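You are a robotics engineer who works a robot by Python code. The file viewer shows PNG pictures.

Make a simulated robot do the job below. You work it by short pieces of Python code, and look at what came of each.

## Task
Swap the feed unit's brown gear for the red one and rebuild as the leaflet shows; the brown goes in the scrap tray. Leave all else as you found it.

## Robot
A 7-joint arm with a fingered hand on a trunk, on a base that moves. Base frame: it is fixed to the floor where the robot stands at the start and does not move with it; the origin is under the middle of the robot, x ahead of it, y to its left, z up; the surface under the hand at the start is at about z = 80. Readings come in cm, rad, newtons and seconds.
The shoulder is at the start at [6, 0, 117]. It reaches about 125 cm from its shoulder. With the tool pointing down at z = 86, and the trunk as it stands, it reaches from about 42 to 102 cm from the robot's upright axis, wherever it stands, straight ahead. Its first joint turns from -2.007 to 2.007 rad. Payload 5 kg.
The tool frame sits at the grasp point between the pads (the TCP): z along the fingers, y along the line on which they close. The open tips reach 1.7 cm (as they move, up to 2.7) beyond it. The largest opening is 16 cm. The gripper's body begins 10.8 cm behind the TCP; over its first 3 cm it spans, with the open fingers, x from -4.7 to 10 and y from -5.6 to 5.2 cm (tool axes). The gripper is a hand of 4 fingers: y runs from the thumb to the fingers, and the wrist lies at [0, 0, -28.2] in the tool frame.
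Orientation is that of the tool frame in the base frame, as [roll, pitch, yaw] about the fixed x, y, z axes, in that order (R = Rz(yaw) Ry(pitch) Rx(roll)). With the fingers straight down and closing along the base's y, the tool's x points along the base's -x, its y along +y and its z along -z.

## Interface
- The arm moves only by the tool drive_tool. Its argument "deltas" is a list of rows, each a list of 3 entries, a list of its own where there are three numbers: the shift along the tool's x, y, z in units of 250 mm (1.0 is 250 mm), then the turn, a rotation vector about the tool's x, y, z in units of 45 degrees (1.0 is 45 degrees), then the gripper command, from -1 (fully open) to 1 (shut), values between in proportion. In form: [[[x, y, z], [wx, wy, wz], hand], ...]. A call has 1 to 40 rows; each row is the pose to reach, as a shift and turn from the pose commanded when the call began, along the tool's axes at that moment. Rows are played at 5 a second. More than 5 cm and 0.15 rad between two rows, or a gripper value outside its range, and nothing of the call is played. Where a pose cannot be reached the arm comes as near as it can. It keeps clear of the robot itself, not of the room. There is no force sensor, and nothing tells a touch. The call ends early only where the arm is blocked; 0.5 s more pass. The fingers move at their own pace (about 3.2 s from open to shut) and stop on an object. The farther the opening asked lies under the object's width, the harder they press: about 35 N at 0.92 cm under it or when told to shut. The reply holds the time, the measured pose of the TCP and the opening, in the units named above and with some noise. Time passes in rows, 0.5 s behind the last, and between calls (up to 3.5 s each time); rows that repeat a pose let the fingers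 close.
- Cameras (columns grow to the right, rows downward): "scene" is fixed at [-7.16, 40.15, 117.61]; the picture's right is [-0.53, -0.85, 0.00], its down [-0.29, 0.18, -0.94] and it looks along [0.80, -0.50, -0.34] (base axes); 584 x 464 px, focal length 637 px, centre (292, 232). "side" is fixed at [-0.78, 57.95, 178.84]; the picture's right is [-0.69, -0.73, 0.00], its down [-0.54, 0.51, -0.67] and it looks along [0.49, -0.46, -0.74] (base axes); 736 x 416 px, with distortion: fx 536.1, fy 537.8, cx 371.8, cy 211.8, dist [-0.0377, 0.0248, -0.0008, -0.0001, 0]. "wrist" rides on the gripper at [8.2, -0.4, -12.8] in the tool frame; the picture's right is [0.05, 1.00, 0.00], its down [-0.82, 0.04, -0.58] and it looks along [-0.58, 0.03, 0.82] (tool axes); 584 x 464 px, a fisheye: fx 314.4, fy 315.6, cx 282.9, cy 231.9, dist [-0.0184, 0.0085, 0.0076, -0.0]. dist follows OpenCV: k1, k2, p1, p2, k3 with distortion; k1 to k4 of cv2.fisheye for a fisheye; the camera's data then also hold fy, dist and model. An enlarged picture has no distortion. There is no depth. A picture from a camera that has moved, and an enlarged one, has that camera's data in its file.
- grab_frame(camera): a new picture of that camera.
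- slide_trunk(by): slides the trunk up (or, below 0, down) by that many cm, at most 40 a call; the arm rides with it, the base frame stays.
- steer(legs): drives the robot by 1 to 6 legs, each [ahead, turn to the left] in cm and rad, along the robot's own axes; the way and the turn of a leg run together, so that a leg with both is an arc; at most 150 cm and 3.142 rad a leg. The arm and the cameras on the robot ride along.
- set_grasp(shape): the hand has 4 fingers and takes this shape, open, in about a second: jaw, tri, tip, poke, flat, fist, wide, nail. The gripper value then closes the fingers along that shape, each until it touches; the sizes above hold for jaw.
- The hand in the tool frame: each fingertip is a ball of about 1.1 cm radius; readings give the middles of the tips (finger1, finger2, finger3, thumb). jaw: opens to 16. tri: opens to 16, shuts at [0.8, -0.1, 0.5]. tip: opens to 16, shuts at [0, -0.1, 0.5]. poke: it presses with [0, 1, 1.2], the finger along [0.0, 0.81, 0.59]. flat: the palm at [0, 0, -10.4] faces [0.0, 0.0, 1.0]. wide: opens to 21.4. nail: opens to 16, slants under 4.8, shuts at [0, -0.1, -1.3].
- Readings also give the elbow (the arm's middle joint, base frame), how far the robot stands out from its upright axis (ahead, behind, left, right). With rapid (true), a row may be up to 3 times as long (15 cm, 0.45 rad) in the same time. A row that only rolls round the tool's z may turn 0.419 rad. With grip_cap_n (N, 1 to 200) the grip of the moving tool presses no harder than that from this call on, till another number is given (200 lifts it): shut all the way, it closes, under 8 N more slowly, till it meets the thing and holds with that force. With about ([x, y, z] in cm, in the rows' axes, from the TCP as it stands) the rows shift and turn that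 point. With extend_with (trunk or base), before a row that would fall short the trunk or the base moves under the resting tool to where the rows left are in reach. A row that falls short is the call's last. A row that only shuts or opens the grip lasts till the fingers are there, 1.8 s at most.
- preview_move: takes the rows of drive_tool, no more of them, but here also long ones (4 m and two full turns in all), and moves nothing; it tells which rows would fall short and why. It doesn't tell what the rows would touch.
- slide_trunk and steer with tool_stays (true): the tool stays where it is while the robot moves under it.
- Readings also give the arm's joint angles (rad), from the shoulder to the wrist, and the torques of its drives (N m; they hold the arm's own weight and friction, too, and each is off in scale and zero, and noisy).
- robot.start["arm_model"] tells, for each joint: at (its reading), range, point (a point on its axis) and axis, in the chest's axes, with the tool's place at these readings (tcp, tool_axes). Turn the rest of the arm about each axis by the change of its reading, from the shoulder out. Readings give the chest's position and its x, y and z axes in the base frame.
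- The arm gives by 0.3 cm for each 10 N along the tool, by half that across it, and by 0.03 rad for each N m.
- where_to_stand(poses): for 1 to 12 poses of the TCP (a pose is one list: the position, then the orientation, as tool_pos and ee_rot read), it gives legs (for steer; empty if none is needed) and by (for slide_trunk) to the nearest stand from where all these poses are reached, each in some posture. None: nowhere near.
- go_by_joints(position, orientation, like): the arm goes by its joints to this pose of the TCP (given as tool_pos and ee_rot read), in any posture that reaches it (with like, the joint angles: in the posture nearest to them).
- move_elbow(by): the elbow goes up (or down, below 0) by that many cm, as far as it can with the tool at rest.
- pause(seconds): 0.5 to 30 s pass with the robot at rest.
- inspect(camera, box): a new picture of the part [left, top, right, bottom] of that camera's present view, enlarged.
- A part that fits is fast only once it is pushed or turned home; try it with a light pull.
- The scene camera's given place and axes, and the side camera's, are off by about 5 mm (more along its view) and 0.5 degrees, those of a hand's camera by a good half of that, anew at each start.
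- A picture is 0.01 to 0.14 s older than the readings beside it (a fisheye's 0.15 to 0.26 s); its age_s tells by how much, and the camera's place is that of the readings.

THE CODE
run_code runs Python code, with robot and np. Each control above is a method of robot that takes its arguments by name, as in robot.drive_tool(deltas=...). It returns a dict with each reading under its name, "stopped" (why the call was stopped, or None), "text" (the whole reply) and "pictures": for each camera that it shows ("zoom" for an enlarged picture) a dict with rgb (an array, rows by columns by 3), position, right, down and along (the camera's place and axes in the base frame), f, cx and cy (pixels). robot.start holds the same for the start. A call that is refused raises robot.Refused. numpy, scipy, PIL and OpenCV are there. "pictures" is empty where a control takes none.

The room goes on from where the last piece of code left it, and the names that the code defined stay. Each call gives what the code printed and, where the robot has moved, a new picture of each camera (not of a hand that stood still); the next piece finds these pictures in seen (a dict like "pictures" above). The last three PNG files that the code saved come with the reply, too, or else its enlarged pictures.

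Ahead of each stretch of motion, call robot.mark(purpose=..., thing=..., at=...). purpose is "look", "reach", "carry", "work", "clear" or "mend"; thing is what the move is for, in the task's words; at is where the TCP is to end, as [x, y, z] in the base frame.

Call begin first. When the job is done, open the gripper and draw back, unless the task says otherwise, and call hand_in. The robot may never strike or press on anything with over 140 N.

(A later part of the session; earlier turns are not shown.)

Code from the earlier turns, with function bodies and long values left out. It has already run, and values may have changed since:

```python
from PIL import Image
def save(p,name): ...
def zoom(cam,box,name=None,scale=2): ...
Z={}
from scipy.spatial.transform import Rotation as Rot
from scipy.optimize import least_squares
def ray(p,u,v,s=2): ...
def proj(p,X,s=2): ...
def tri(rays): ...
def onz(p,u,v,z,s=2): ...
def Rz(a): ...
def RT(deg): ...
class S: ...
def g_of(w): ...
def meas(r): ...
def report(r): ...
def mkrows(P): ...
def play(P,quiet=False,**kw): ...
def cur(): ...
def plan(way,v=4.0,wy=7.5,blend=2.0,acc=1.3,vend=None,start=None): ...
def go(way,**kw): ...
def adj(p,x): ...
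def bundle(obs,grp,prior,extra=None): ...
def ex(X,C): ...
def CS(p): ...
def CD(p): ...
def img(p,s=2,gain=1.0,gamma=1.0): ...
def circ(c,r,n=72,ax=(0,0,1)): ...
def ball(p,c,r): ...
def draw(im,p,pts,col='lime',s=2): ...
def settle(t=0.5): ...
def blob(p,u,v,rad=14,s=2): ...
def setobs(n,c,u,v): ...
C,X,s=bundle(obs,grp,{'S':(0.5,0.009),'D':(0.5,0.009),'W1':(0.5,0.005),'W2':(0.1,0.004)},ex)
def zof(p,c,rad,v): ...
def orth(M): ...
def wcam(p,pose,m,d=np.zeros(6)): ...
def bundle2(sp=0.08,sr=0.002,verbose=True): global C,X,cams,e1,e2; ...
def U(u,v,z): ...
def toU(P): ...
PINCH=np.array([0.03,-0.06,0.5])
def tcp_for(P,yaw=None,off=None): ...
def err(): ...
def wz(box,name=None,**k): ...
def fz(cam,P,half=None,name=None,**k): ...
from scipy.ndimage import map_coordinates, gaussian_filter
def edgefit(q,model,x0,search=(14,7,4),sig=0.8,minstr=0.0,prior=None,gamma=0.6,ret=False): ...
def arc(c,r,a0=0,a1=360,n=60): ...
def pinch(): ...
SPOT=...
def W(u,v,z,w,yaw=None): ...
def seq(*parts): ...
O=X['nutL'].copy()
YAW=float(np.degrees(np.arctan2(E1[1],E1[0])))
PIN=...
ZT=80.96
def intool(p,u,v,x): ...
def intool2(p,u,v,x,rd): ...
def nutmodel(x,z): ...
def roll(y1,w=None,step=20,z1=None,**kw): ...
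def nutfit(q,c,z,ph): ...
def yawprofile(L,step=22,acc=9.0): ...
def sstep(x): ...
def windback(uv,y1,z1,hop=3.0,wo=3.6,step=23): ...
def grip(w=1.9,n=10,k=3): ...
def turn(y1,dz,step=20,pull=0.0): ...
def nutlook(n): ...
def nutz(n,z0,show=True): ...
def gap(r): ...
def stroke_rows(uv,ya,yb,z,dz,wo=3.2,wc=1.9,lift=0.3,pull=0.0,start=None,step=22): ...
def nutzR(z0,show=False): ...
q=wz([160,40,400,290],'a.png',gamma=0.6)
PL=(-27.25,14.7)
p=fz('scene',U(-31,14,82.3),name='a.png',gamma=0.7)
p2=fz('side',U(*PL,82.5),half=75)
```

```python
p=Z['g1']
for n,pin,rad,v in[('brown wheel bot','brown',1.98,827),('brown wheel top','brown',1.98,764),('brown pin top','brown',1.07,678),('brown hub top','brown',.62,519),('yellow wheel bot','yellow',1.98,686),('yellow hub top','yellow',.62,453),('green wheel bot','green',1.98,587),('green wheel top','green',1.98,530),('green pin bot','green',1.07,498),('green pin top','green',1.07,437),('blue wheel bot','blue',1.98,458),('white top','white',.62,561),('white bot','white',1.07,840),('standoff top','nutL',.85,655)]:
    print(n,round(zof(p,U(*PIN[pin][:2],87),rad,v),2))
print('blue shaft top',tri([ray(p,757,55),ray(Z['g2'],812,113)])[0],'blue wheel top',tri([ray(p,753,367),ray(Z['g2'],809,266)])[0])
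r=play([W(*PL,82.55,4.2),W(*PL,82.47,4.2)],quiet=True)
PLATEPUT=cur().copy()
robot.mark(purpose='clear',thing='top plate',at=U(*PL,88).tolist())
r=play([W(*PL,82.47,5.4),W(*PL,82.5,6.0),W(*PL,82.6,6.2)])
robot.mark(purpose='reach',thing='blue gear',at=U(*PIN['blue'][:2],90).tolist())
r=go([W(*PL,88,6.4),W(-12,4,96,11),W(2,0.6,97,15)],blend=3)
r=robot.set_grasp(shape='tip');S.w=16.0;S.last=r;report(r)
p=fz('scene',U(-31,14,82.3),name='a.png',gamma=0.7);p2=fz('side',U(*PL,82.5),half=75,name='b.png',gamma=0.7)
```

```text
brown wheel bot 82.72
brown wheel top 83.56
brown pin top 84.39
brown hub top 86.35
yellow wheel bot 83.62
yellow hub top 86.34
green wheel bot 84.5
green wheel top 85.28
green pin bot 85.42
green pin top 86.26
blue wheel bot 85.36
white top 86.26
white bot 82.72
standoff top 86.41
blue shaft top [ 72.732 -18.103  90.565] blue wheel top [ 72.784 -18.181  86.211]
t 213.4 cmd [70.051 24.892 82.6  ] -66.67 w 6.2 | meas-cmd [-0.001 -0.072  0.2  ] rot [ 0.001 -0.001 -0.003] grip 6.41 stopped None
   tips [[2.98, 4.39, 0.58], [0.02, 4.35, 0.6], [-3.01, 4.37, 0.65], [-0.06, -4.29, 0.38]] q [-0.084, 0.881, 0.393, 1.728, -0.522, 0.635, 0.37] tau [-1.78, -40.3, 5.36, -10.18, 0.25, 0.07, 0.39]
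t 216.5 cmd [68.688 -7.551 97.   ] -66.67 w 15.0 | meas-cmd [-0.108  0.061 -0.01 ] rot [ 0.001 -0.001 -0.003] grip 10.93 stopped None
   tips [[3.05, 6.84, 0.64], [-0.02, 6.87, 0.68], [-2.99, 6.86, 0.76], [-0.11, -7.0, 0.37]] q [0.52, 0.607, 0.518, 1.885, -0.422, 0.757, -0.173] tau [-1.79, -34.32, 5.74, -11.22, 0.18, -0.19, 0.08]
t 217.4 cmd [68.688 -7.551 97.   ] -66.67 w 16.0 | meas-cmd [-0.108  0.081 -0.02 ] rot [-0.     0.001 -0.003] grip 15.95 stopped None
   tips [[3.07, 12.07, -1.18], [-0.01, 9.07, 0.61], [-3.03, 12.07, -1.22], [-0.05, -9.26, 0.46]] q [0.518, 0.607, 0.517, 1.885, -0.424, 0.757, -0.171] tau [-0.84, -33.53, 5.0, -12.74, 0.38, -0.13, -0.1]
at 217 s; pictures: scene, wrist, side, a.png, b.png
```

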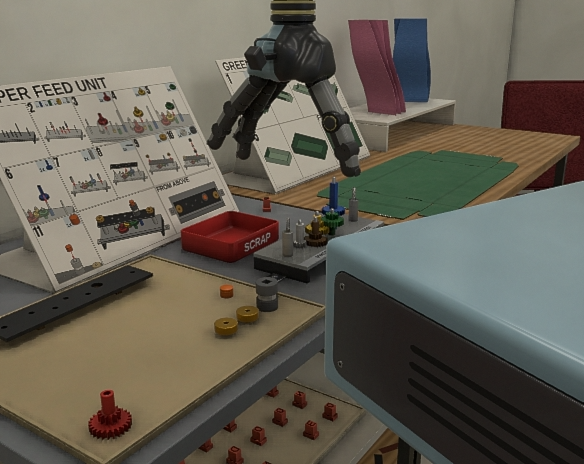

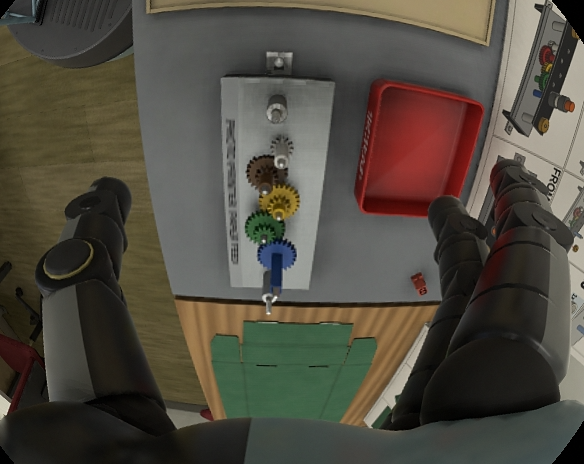

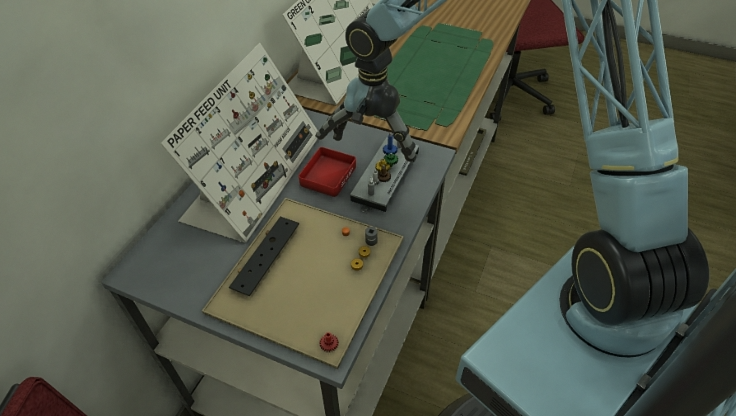

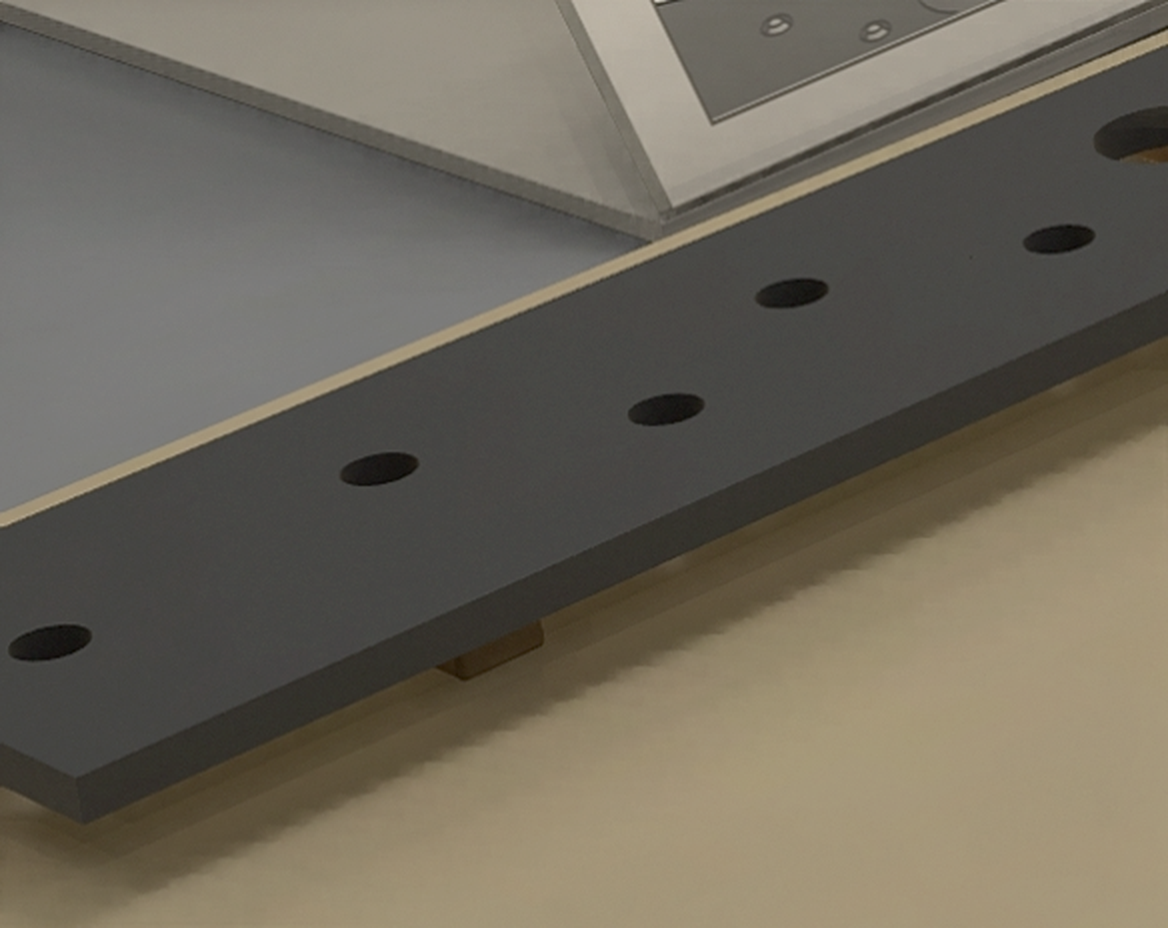

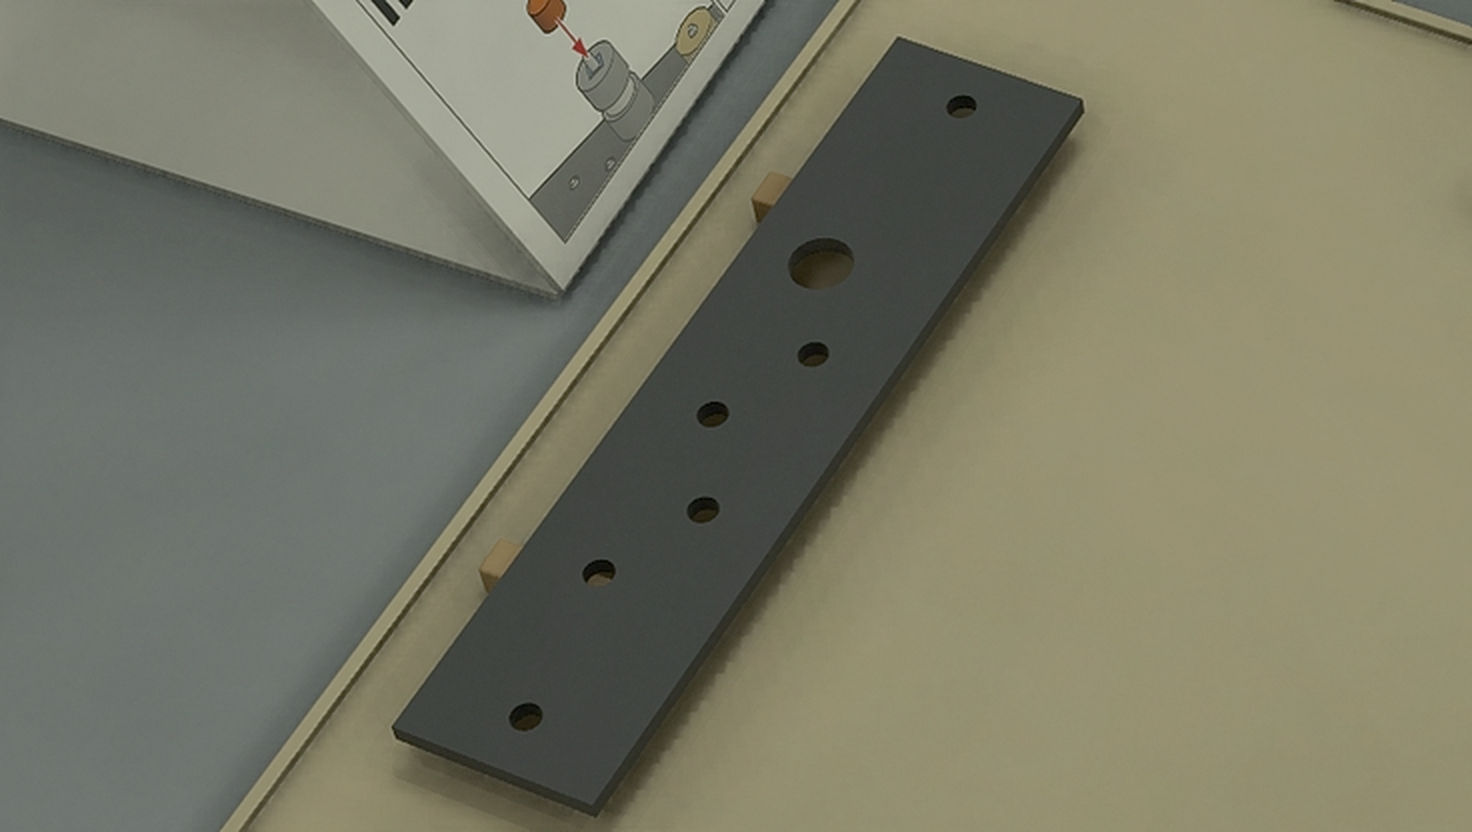

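```python
for a,b in[((77,777),(594,803)),((50,642),(525,716)),((379,468),(599,572)),((791,292),(712,413))]:
    P,e=tri([ray(p,*a),ray(p2,*b)]);print(toU(P),np.round(e,3))
Z['g3']=wz([210,125,340,285],'c.png',gamma=0.7)
ub,vb=PIN['blue'][:2]
def Wp(u,v,z,w,yaw=None):
    yaw=YAW if yaw is None else yaw
    T=U(u,v,0)-RT(yaw)@(PINCH*[1,1,0]);return [T[0],T[1],z,yaw,w]
r=go([Wp(ub,vb,95.5,5),Wp(ub,vb,88.5,2.4)],blend=2.5,vend=0.5)
r=settle()
q=wz([205,110,355,260],'a.png',gamma=0.7);p=fz('scene',U(ub,vb,88),name='b.png',gamma=0.7);print(toU(pinch()),proj(q,X['bluetop']),proj(q,X['green']))
```

```text
[-37.668  12.242  82.422] [0.018 0.018]
[-36.284  14.878  82.421] [0.004 0.004]
[-32.292  15.457  82.448] [0.002 0.002]
[-27.353  15.478  82.437] [0.001 0.001]
t 221.7 cmd [ 73.472 -18.434  88.5  ] -66.67 w 2.4 | meas-cmd [-0.152  0.164 -0.16 ] rot [-0.     0.001 -0.003] grip 2.33 stopped None
   tips [[2.94, 12.07, -1.07], [-0.01, 1.78, 0.39], [-2.99, 12.28, -1.3], [0.05, -2.23, 0.28]] q [0.583, 0.819, 0.445, 1.7, -0.489, 0.735, -0.297] tau [-1.36, -41.84, 6.32, -12.22, 0.04, -0.03, 0.16]
t 222.2 cmd [ 73.472 -18.434  88.5  ] -66.67 w 2.4 | meas-cmd [-0.152  0.154 -0.14 ] rot [-0.     0.001 -0.003] grip 2.47 stopped None
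   tips [[2.96, 12.26, -1.23], [-0.01, 2.2, 0.62], [-2.96, 12.21, -1.22], [-0.02, -2.45, 0.37]] q [0.583, 0.819, 0.445, 1.7, -0.489, 0.735, -0.297] tau [0.06, -40.57, 4.75, -11.96, 0.21, -0.09, 0.1]
[13.656  0.544 87.86 ] [ 574.912 1124.012] [403.199 360.521]
at 222 s; pictures: scene, wrist, side, c.png, a.png, b.png
```

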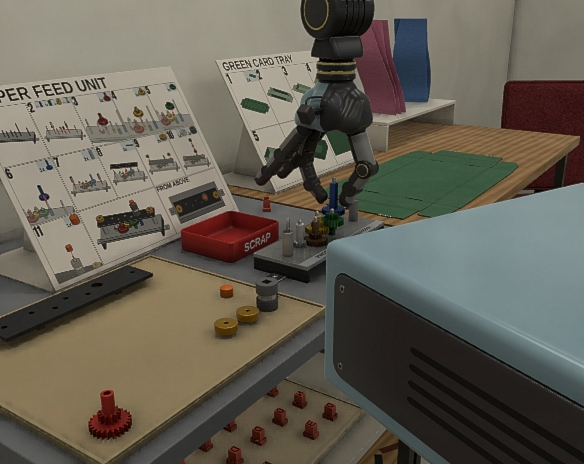

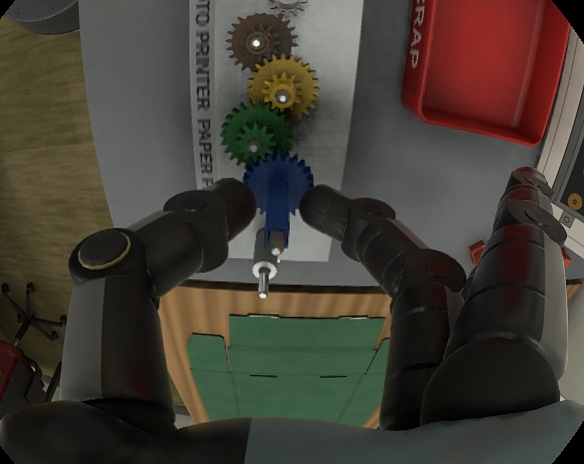

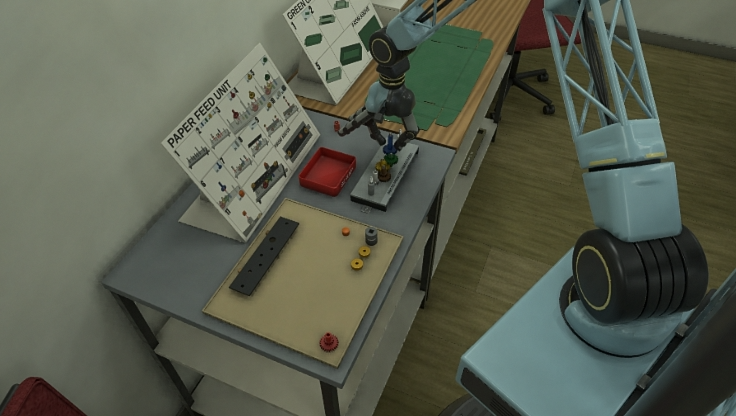

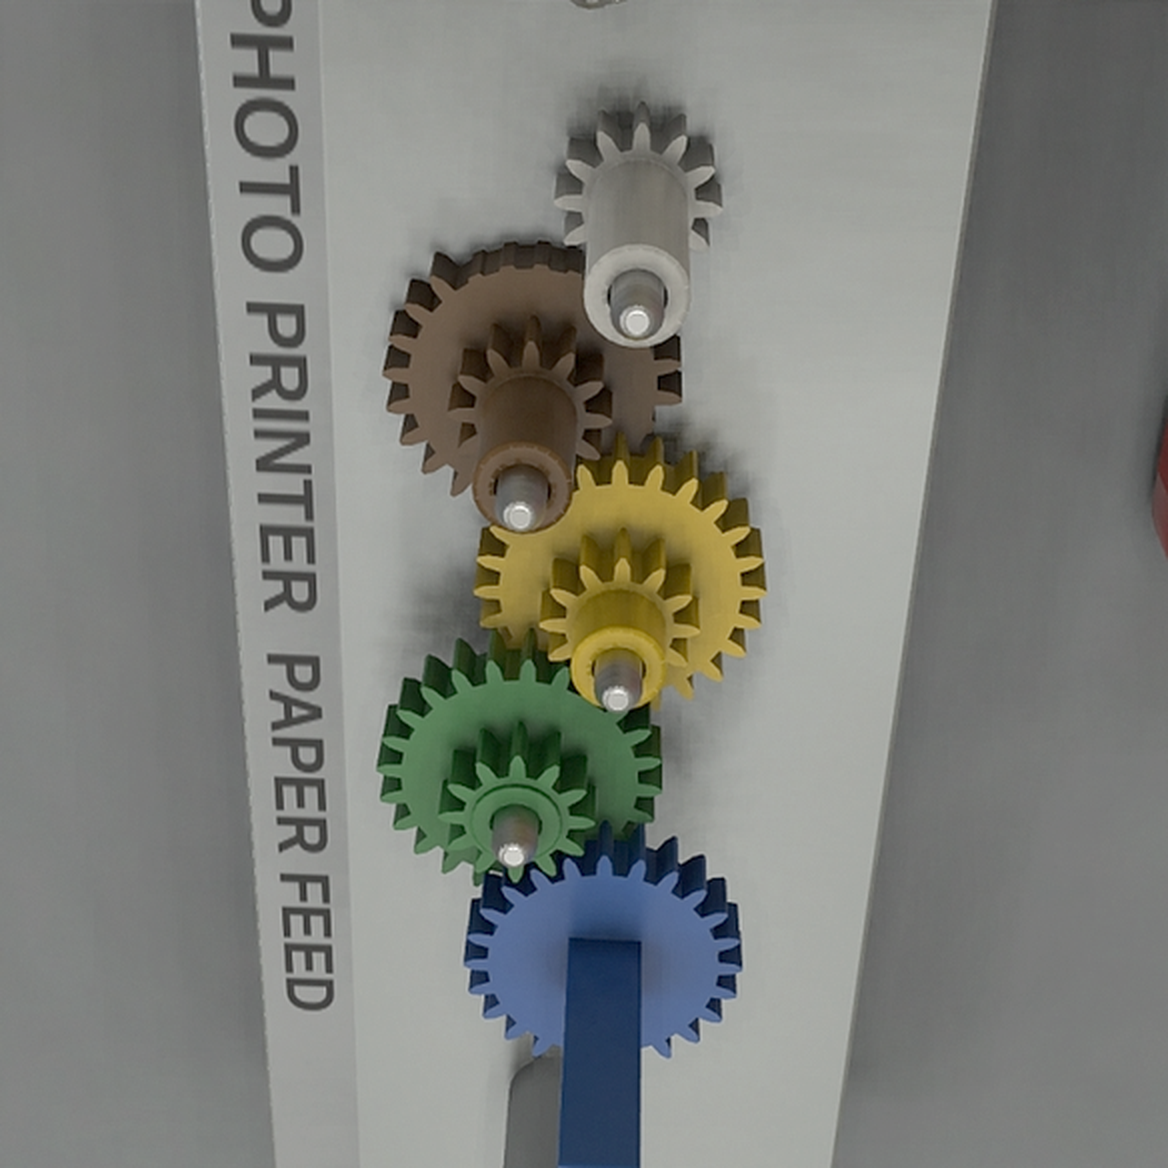

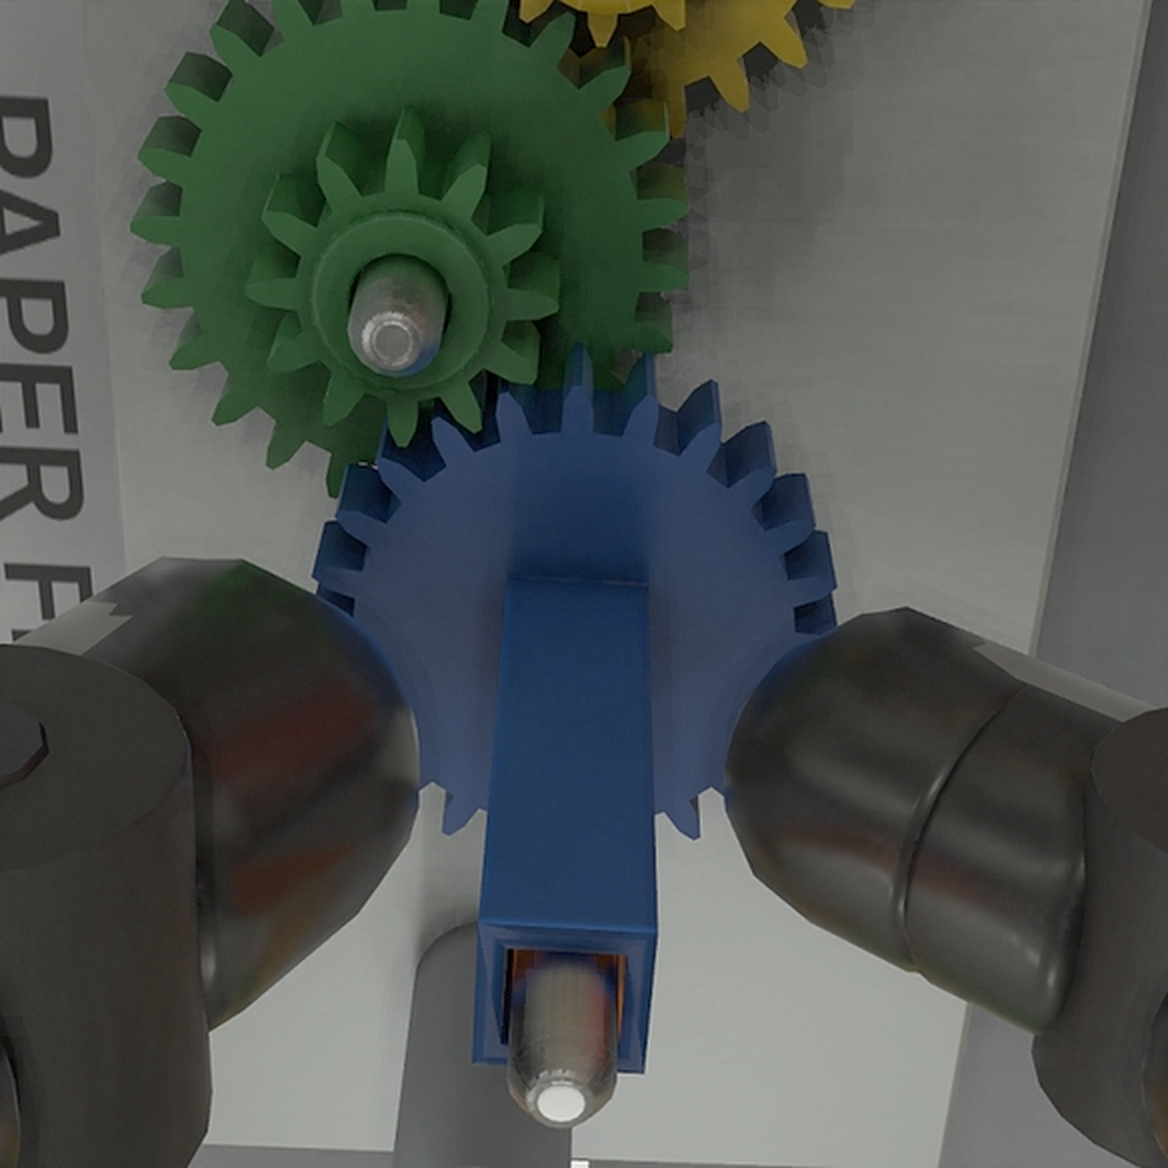

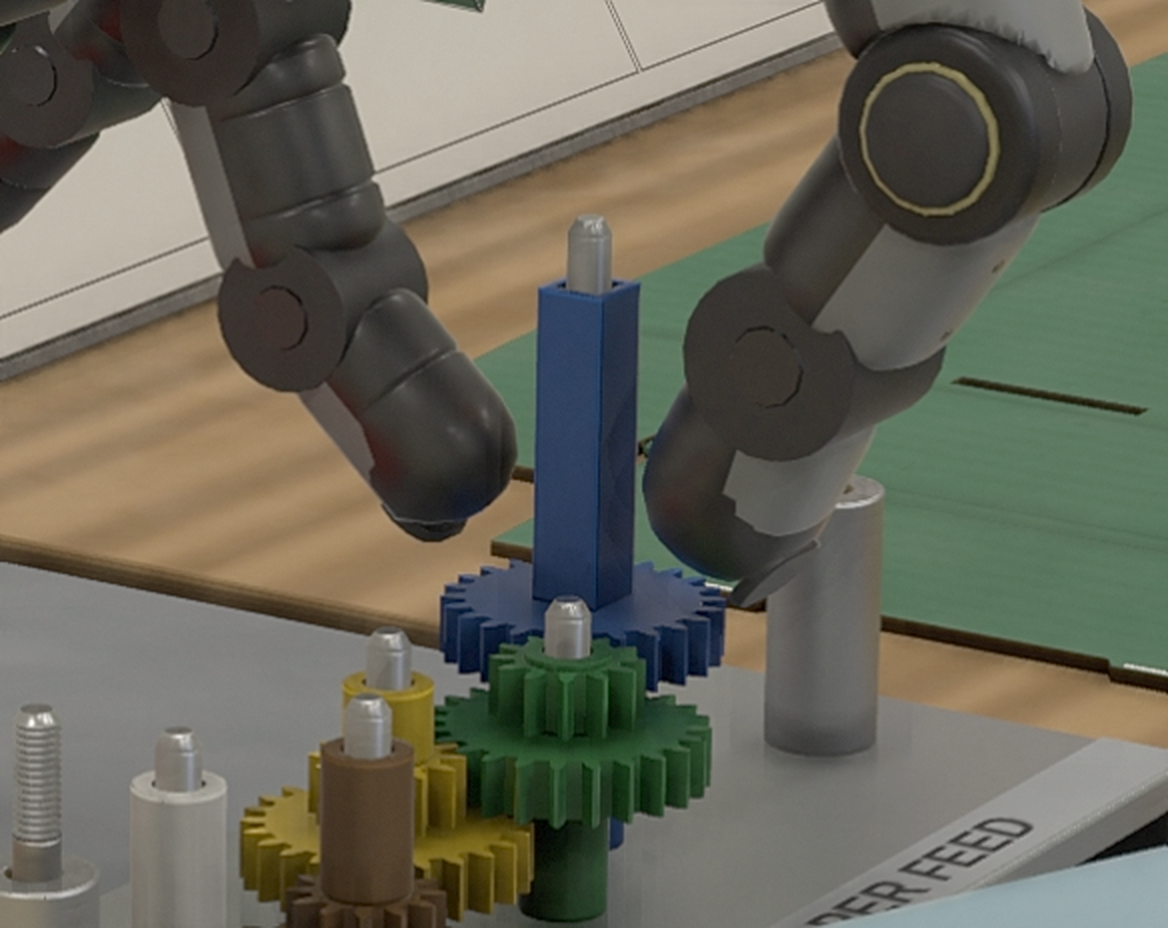

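```python
def fishproj(q,P):
    p=robot.start['pictures']['wrist'];d=np.asarray(P)-q['position'];x,y,z=d@q['right'],d@q['down'],d@q['along']
    rr=np.hypot(x,y);th=np.arctan2(rr,z);k=p['dist'];thd=th*(1+k[0]*th**2+k[1]*th**4+k[2]*th**6)
    return np.array([p['cx']+p['f']*thd*x/rr,p['cy']+p['fy']*thd*y/rr])
def wcur(pose=None): return wcam({},meas(S.last) if pose is None else pose,C['M'])
def wzat(P,half=30,pose=None):
    u,v=fishproj(wcur(pose),P)
    if u<half or v<half or u>584-half or v>464-half: return None
    p=robot.inspect(camera='wrist',box=[int(u-half),int(v-half),int(u-half)+2*half,int(v-half)+2*half])['pictures']['zoom']
    return wcam(p,meas(S.last) if pose is None else pose,C['M'])
def gradimg(q,sig=1.0,gamma=0.7):
    a=(np.asarray(q['rgb']).astype(float)/255)**gamma
    gx=np.stack([gaussian_filter(a[...,i],sig,order=(0,1)) for i in range(3)],-1);gy=np.stack([gaussian_filter(a[...,i],sig,order=(1,0)) for i in range(3)],-1)
    return gx,gy
def curvescore(q,G,curves,cap=0.05):
    P=[];N=[]
    for c in curves:
        uv=proj(q,c,1);t=np.gradient(uv,axis=0);t/=np.linalg.norm(t,axis=1)[:,None]+1e-9;P.append(uv);N.append(np.c_[t[:,1],-t[:,0]])
    P=np.vstack(P)-0.5;N=np.vstack(N);H,Wd=G[0].shape[:2]
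    ix=np.clip(np.round(P[:,0]).astype(int),0,Wd-1);iy=np.clip(np.round(P[:,1]).astype(int),0,H-1)
    g=np.linalg.norm(G[0][iy,ix]*N[:,:1]+G[1][iy,ix]*N[:,1:],axis=1)
    return np.minimum(g,cap).mean()/cap
def gridfit(q,model,c,rng=0.3,step=0.02,G=None,cap=0.03):
    G=gradimg(q) if G is None else G;best=(-1,None)
    for du in np.arange(-rng,rng+1e-6,step):
        for dv in np.arange(-rng,rng+1e-6,step):
            s=curvescore(q,G,model([c[0]+du,c[1]+dv]),cap)
            if s>best[0]: best=(s,[c[0]+du,c[1]+dv])
    return best
def findpin(n,pose=None):
    c=PIN[n];q=wzat(U(*c),pose=pose)
    if q is None: return None
    rr=0.19 if n.startswith('nut') else 0.15
    model=lambda x:[arc(U(x[0],x[1],c[2]),rr,n=37)]
    s,x=gridfit(q,model,c,0.3,0.02,G=gradimg(q,1.3),cap=0.02)
    x,m,fr=edgefit(q,model,x,search=(3,2),sig=1.2)
    return q,proj(q,U(x[0],x[1],c[2])),s,x
def locate(names,show=True,extra=[]):
    pose=meas(S.last);ob=[];tiles=[]
    for n in names:
        f=findpin(n)
        if f is None: continue
        q,uv,s,x=f;ob.append((n,q,uv,s,U(*PIN[n])))
        im=img(q,s=1);draw(im,q,arc(U(x[0],x[1],PIN[n][2]),0.19 if n.startswith('nut') else 0.15),'red',s=1);uu,vv=uv/2;tiles.append(im.crop((int(uu-90),int(vv-90),int(uu+90),int(vv+90))))
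    def f(d):
        res=[]
        for n,q,uv,s,P in ob:
            c=wcam(q,pose,C['M'],d);k=((P-c['position'])@c['along'])/c['f']/2;res+=list((proj(c,P)-uv)*k/0.012)
        return np.r_[res,d[:3]/0.12,d[3:]/0.0025]
    s=least_squares(f,np.zeros(6),loss='cauchy',f_scale=2);d=s.x
    S.true=(pose[0]+d[:3],Rot.from_rotvec(d[3:]).as_matrix()@pose[1])
    print('locate',[(o[0],round(o[3],2),round(float(np.hypot(*s.fun[2*i:2*i+2])*0.012),3)) for i,o in enumerate(ob)])
    print('  true tcp',toU(S.true[0]),'true-cmd (uvz)',toU(S.true[0])-toU(S.p),'pinch',toU(S.true[0]+S.true[1]@PINCH),'rot',Rot.from_matrix(S.true[1]@RT(S.yaw).T).as_rotvec())
    if show and tiles:
        T=Image.new('RGB',(180*len(tiles),180))
        for i,t in enumerate(tiles):T.paste(t,(180*i,0))
        T.save('pins.png')
    return S.true
locate(['brown','yellow','green','blue','nutR']);
```

```text
locate [('brown', np.float64(0.96), 0.051), ('yellow', np.float64(0.93), 0.027), ('green', np.float64(0.9), 0.036), ('blue', np.float64(0.96), 0.016), ('nutR', np.float64(1.0), 0.005)]
  true tcp [13.788  0.698 88.402] true-cmd (uvz) [-0.1    0.016 -0.098] pinch [13.757  0.637 87.902] rot [-0.001  0.002 -0.004]
at 222 s; pictures: pins.png
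```

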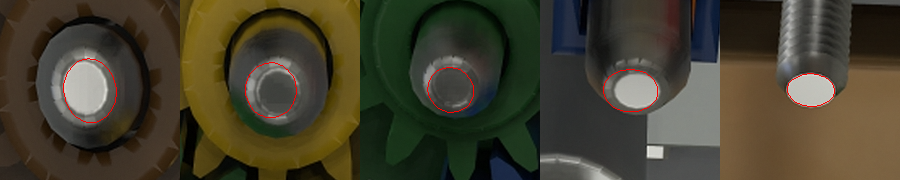

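```python
import inspect as _i
def findpin(n,pose=None):
    c=PIN[n];q=wzat(U(*c),pose=pose)
    if q is None: return None
    rr=0.19 if n.startswith('nut') else 0.124
    model=lambda x:[arc(U(x[0],x[1],c[2]),rr,n=37)]
    s,x=gridfit(q,model,c,0.3,0.012,G=gradimg(q,1.3),cap=0.025)
    x,m,fr=edgefit(q,model,x,search=(2.5,2),sig=1.2)
    return q,proj(q,U(x[0],x[1],c[2])),s,x
tp,R=locate(['brown','yellow','green','blue','nutR'])
d=U(ub,vb,0)-(tp+R@PINCH);d[2]=0;print(toU(O+d))
c=S.p+d*0.8
r=play([[*c,YAW,1.6],[*c,YAW,0.8],[*c,YAW,0.0],[*c,YAW,0.0]],grip_cap_n=12)
r=settle();locate(['brown','yellow','green','blue','nutR'])
BLUEGRIP=(cur().copy(),S.true)
q=wz([205,110,355,260],'a.png',gamma=0.7)
```

```text
locate [('brown', np.float64(1.0), 0.009), ('yellow', np.float64(0.85), 0.014), ('green', np.float64(0.81), 0.012), ('blue', np.float64(1.0), 0.006), ('nutR', np.float64(1.0), 0.002)]
  true tcp [13.793  0.683 88.391] true-cmd (uvz) [-0.095  0.001 -0.109] pinch [13.763  0.623 87.891] rot [-0.     0.001 -0.002]
[ 0.095 -0.001  0.   ]
t 224.5 cmd [ 73.501 -18.504  88.5  ] -66.67 w 0.0 | meas-cmd [ 0.069  0.104 -0.16 ] rot [ 0.001 -0.001 -0.003] grip 0.9 stopped None
   tips [[3.02, 10.71, -0.09], [-0.06, 1.22, 0.55], [-3.02, 10.43, 0.08], [-0.05, -1.59, 0.33]] q [0.583, 0.819, 0.445, 1.698, -0.487, 0.735, -0.298] tau [-1.31, -40.91, 7.64, -10.47, 0.42, -0.14, 0.1]
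t 225.0 cmd [ 73.501 -18.504  88.5  ] -66.67 w 0.0 | meas-cmd [ 0.069  0.104 -0.16 ] rot [ 0.001 -0.001 -0.003] grip 0.9 stopped None
   tips [[3.02, 10.34, -0.03], [-0.06, 1.22, 0.55], [-3.01, 9.76, 0.36], [-0.05, -1.59, 0.33]] q [0.583, 0.819, 0.445, 1.698, -0.487, 0.735, -0.298] tau [-1.36, -41.69, 7.47, -13.62, 0.22, -0.15, 0.13]
locate [('brown', np.float64(1.0), 0.016), ('yellow', np.float64(0.88), 0.011), ('green', np.float64(0.71), 0.013), ('blue', np.float64(1.0), 0.006), ('nutR', np.float64(1.0), 0.003)]
  true tcp [13.883  0.741 88.382] true-cmd (uvz) [-0.081  0.059 -0.118] pinch [13.853  0.682 87.882] rot [ 0.001 -0.001 -0.002]
at 225 s; pictures: scene, wrist, side, pins.png, a.png
```

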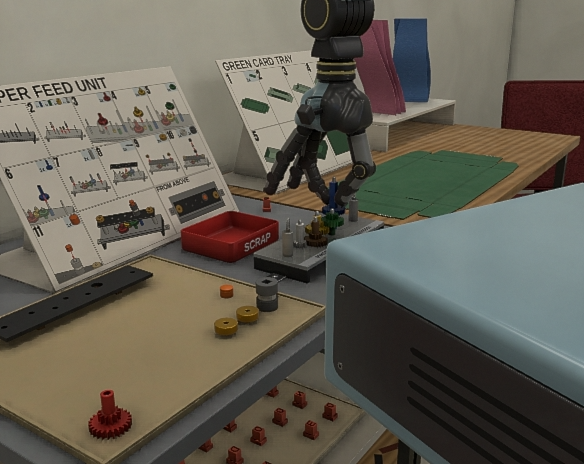

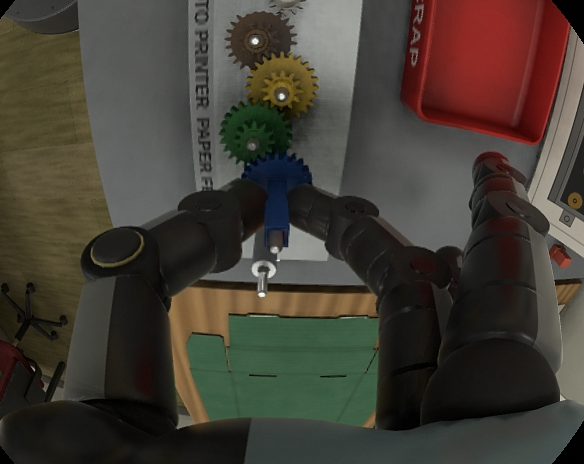

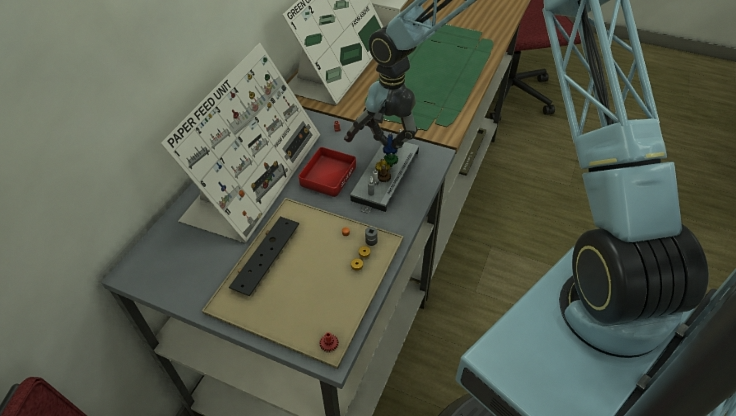

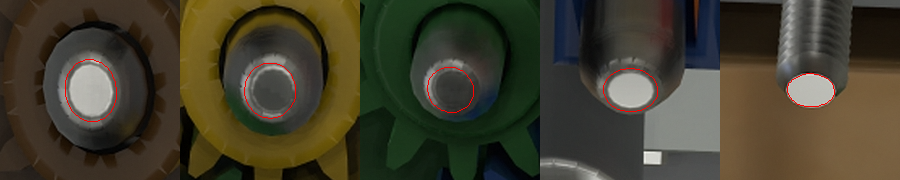

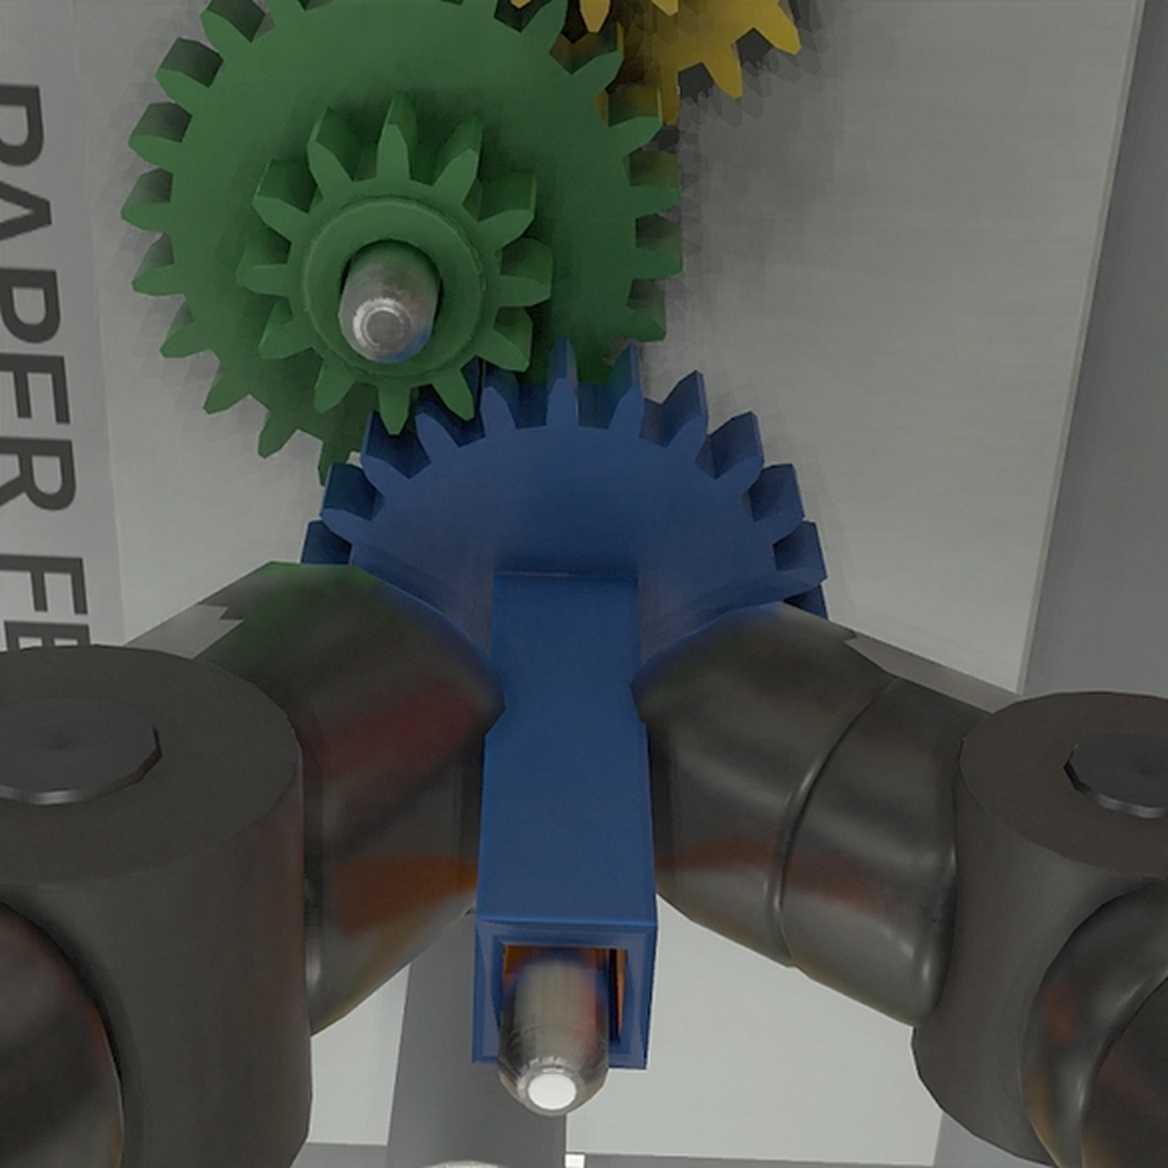

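```python
u,v=SPOT['blue']
robot.mark(purpose='carry',thing='blue gear',at=U(u,v,83.95).tolist())
c=S.p.copy()
r=go([[*(c+[0,0,7.0]),YAW,0]],v=0.9,acc=0.3,vend=1.0)
p=fz('scene',U(ub,vb,90),half=70,name='a.png',gamma=0.7)
```

```text
t 227.4 cmd [ 73.501 -18.504  95.5  ] -66.67 w 0.0 | meas-cmd [-0.111 -0.156 -0.03 ] rot [ 0.001 -0.001 -0.003] grip 0.88 stopped None
   tips [[3.04, 9.4, 0.5], [-0.06, 1.22, 0.55], [-3.02, 9.46, 0.47], [-0.05, -1.59, 0.33]] q [0.613, 0.726, 0.483, 1.689, -0.431, 0.833, -0.344] tau [-0.72, -38.34, 4.53, -12.67, 0.33, -0.01, 0.14]
at 227 s; pictures: scene, wrist, side, a.png
```

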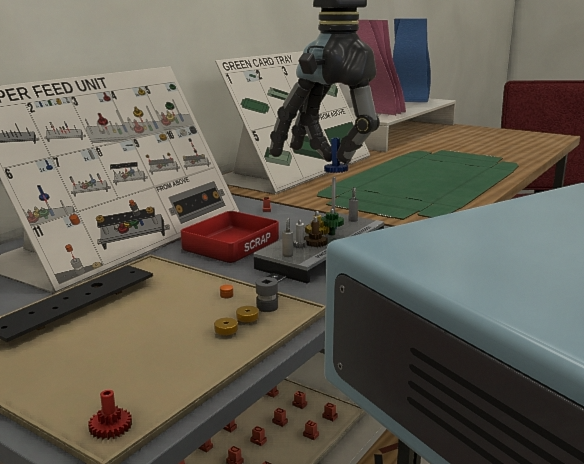

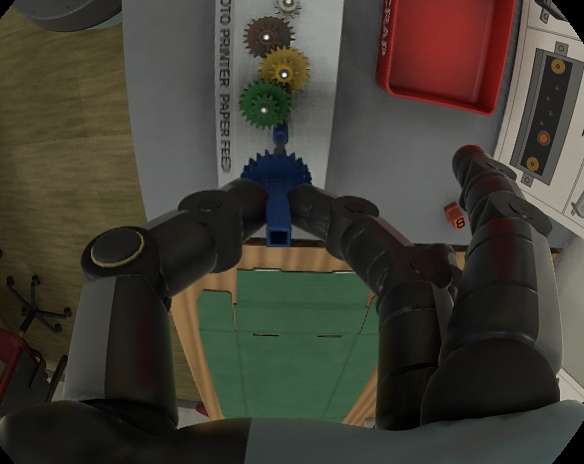

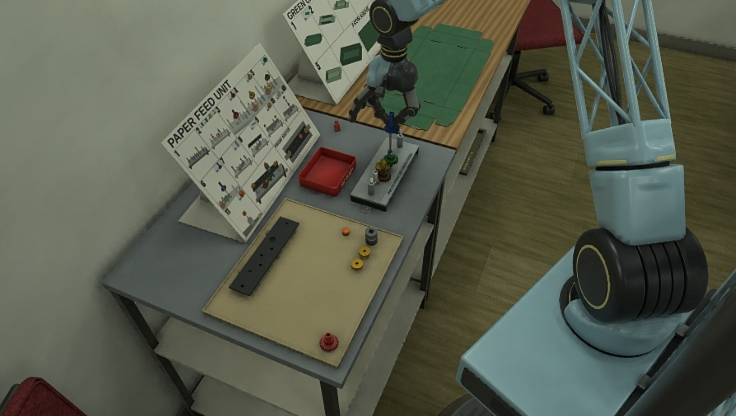

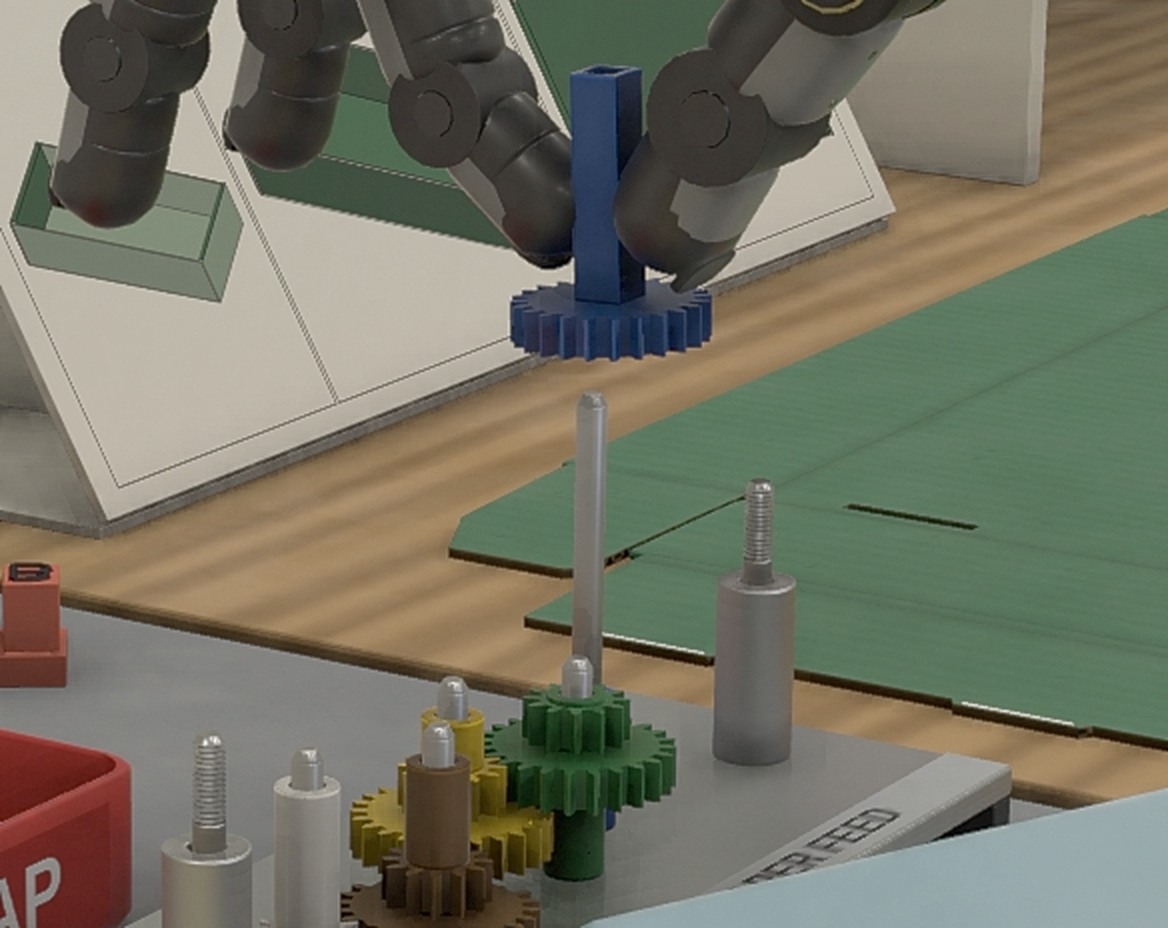

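```python
S.tilt=0.0;TILT=0.0
def RTT(yaw,tilt): return RT(yaw)@Rot.from_euler('x',tilt,degrees=True).as_matrix()
def pad(q):
    q=np.array(q,float);return q if len(q)==6 else np.r_[q,TILT]
def cur(): return np.array([*S.p,S.yaw,S.w,S.tilt])
def W(u,v,z,w,yaw=None,tilt=None): return [*U(u,v,z),YAW if yaw is None else yaw,w,TILT if tilt is None else tilt]
def Wp(u,v,z,w,yaw=None,tilt=None):
    yaw=YAW if yaw is None else yaw;tilt=TILT if tilt is None else tilt
    T=U(u,v,0)-RTT(yaw,tilt)@PINCH;return [T[0],T[1],z,yaw,w,tilt]
def mkrows(P):
    R=RTT(S.yaw,S.tilt);rows=[]
    for q in P:
        d=R.T@(np.array(q[:3])-S.p)/25.0
        if q[5]==0 and S.tilt==0: w=[0.0,0.0,float(-(q[3]-S.yaw)/45.0)]
        else: w=[float(a) for a in np.degrees(Rot.from_matrix(R.T@RTT(q[3],q[5])).as_rotvec())/45.0]
        rows.append([[float(a) for a in d],w,g_of(q[4])])
    return rows
def report(r):
    p,R=meas(r); e=Rot.from_matrix(R@RTT(S.yaw,S.tilt).T).as_rotvec()
    print('t',r['time_s'],'cmd uvz',toU(S.p),'yaw',round(S.yaw-YAW,1),'tilt',S.tilt,'w',round(S.w,2),'| read-cmd',toU(p)-toU(S.p),'rot',e,'grip',r['grip_width'],'tips',r['fingertips'][1],r['fingertips'][3],'tau',r['joint torques'][1],r['joint torques'][3],r['stopped'])
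def play(P,quiet=False,**kw):
    P=[pad(q) for q in P]
    assert len(P)<=40,len(P)
    r=robot.drive_tool(deltas=mkrows(P),**kw)
    S.p=P[-1][:3].copy(); S.yaw=float(P[-1][3]); S.w=float(P[-1][4]); S.tilt=float(P[-1][5]); S.last=r
    S.log.append((S.p.copy(),S.yaw,S.w,{k:v for k,v in r.items() if k!='pictures'}))
    if not quiet or r['stopped']: report(r)
    if r['stopped']: print(r['text']); raise RuntimeError('stopped: %s'%r['stopped'])
    return r
def plan(way,v=4.0,wy=7.5,blend=2.0,acc=1.3,vend=None,start=None):
    Wl=[cur() if start is None else pad(start)]+[pad(q) for q in way]
    sc=np.array([1,1,1,v/wy,v/1.0,v/3.0]);pts=[Wl[0]]
    for i in range(1,len(Wl)-1):
        a,b,c=Wl[i-1],Wl[i],Wl[i+1]
        la=np.linalg.norm((b-a)[:3]);lc=np.linalg.norm((c-b)[:3])
        if la<1e-6 or lc<1e-6: pts.append(b);continue
        p0=b+(a-b)*min(0.5,blend/la);p1=b+(c-b)*min(0.5,blend/lc)
        for t in np.linspace(0,1,12): pts.append((1-t)**2*p0+2*t*(1-t)*b+t*t*p1)
    pts.append(Wl[-1]); pts=np.array(pts);D=np.diff(pts,axis=0)*sc
    seg=np.maximum(np.linalg.norm(D[:,:3],axis=1),np.abs(D[:,3:]).max(1))
    s=np.r_[0,np.cumsum(seg)];L=s[-1]
    if L<1e-6: return [Wl[-1]]
    ss=np.linspace(0,L,2000); a2=acc if vend is None else vend
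    vv=np.minimum(v,np.minimum(np.sqrt(2*acc*(ss+0.02)),np.sqrt(2*a2*(L-ss+0.02))))
    tt=np.r_[0,np.cumsum(np.diff(ss)/(0.5*(vv[1:]+vv[:-1])))];n=max(1,int(np.ceil(tt[-1])))
    sk=np.interp(np.arange(1,n+1)/n*tt[-1],tt,ss)
    out=[np.array([np.interp(x,s,pts[:,j]) for j in range(6)]) for x in sk];out[-1]=Wl[-1];return out
TILT=-3.2
u,v=SPOT['blue']
r=go([W(-10,-3,95,0),W(u,v+0.15,89,0),W(u,v+0.15,84.05,0)],blend=3,vend=0.4)
p=fz('scene',U(u,v,83),name='a.png',gamma=0.7);im=img(p,gamma=0.7);P=toU(pinch());draw(im,p,arc(U(P[0],P[1],ZT),1.98));draw(im,p,np.array([U(P[0],P[1],ZT),U(P[0],P[1],87)]));im.save('a.png')
```

```text
t 231.5 cmd uvz [-25.2   -5.35  84.05] yaw 0.0 tilt -3.2 w 0.0 | read-cmd [ 0.046 -0.142 -0.18 ] rot [-0.001 -0.001  0.005] grip 0.88 tips [-0.06, 1.22, 0.55] [-0.05, -1.59, 0.33] tau -31.13 -6.56 None
at 231 s; pictures: scene, wrist, side, a.png
```

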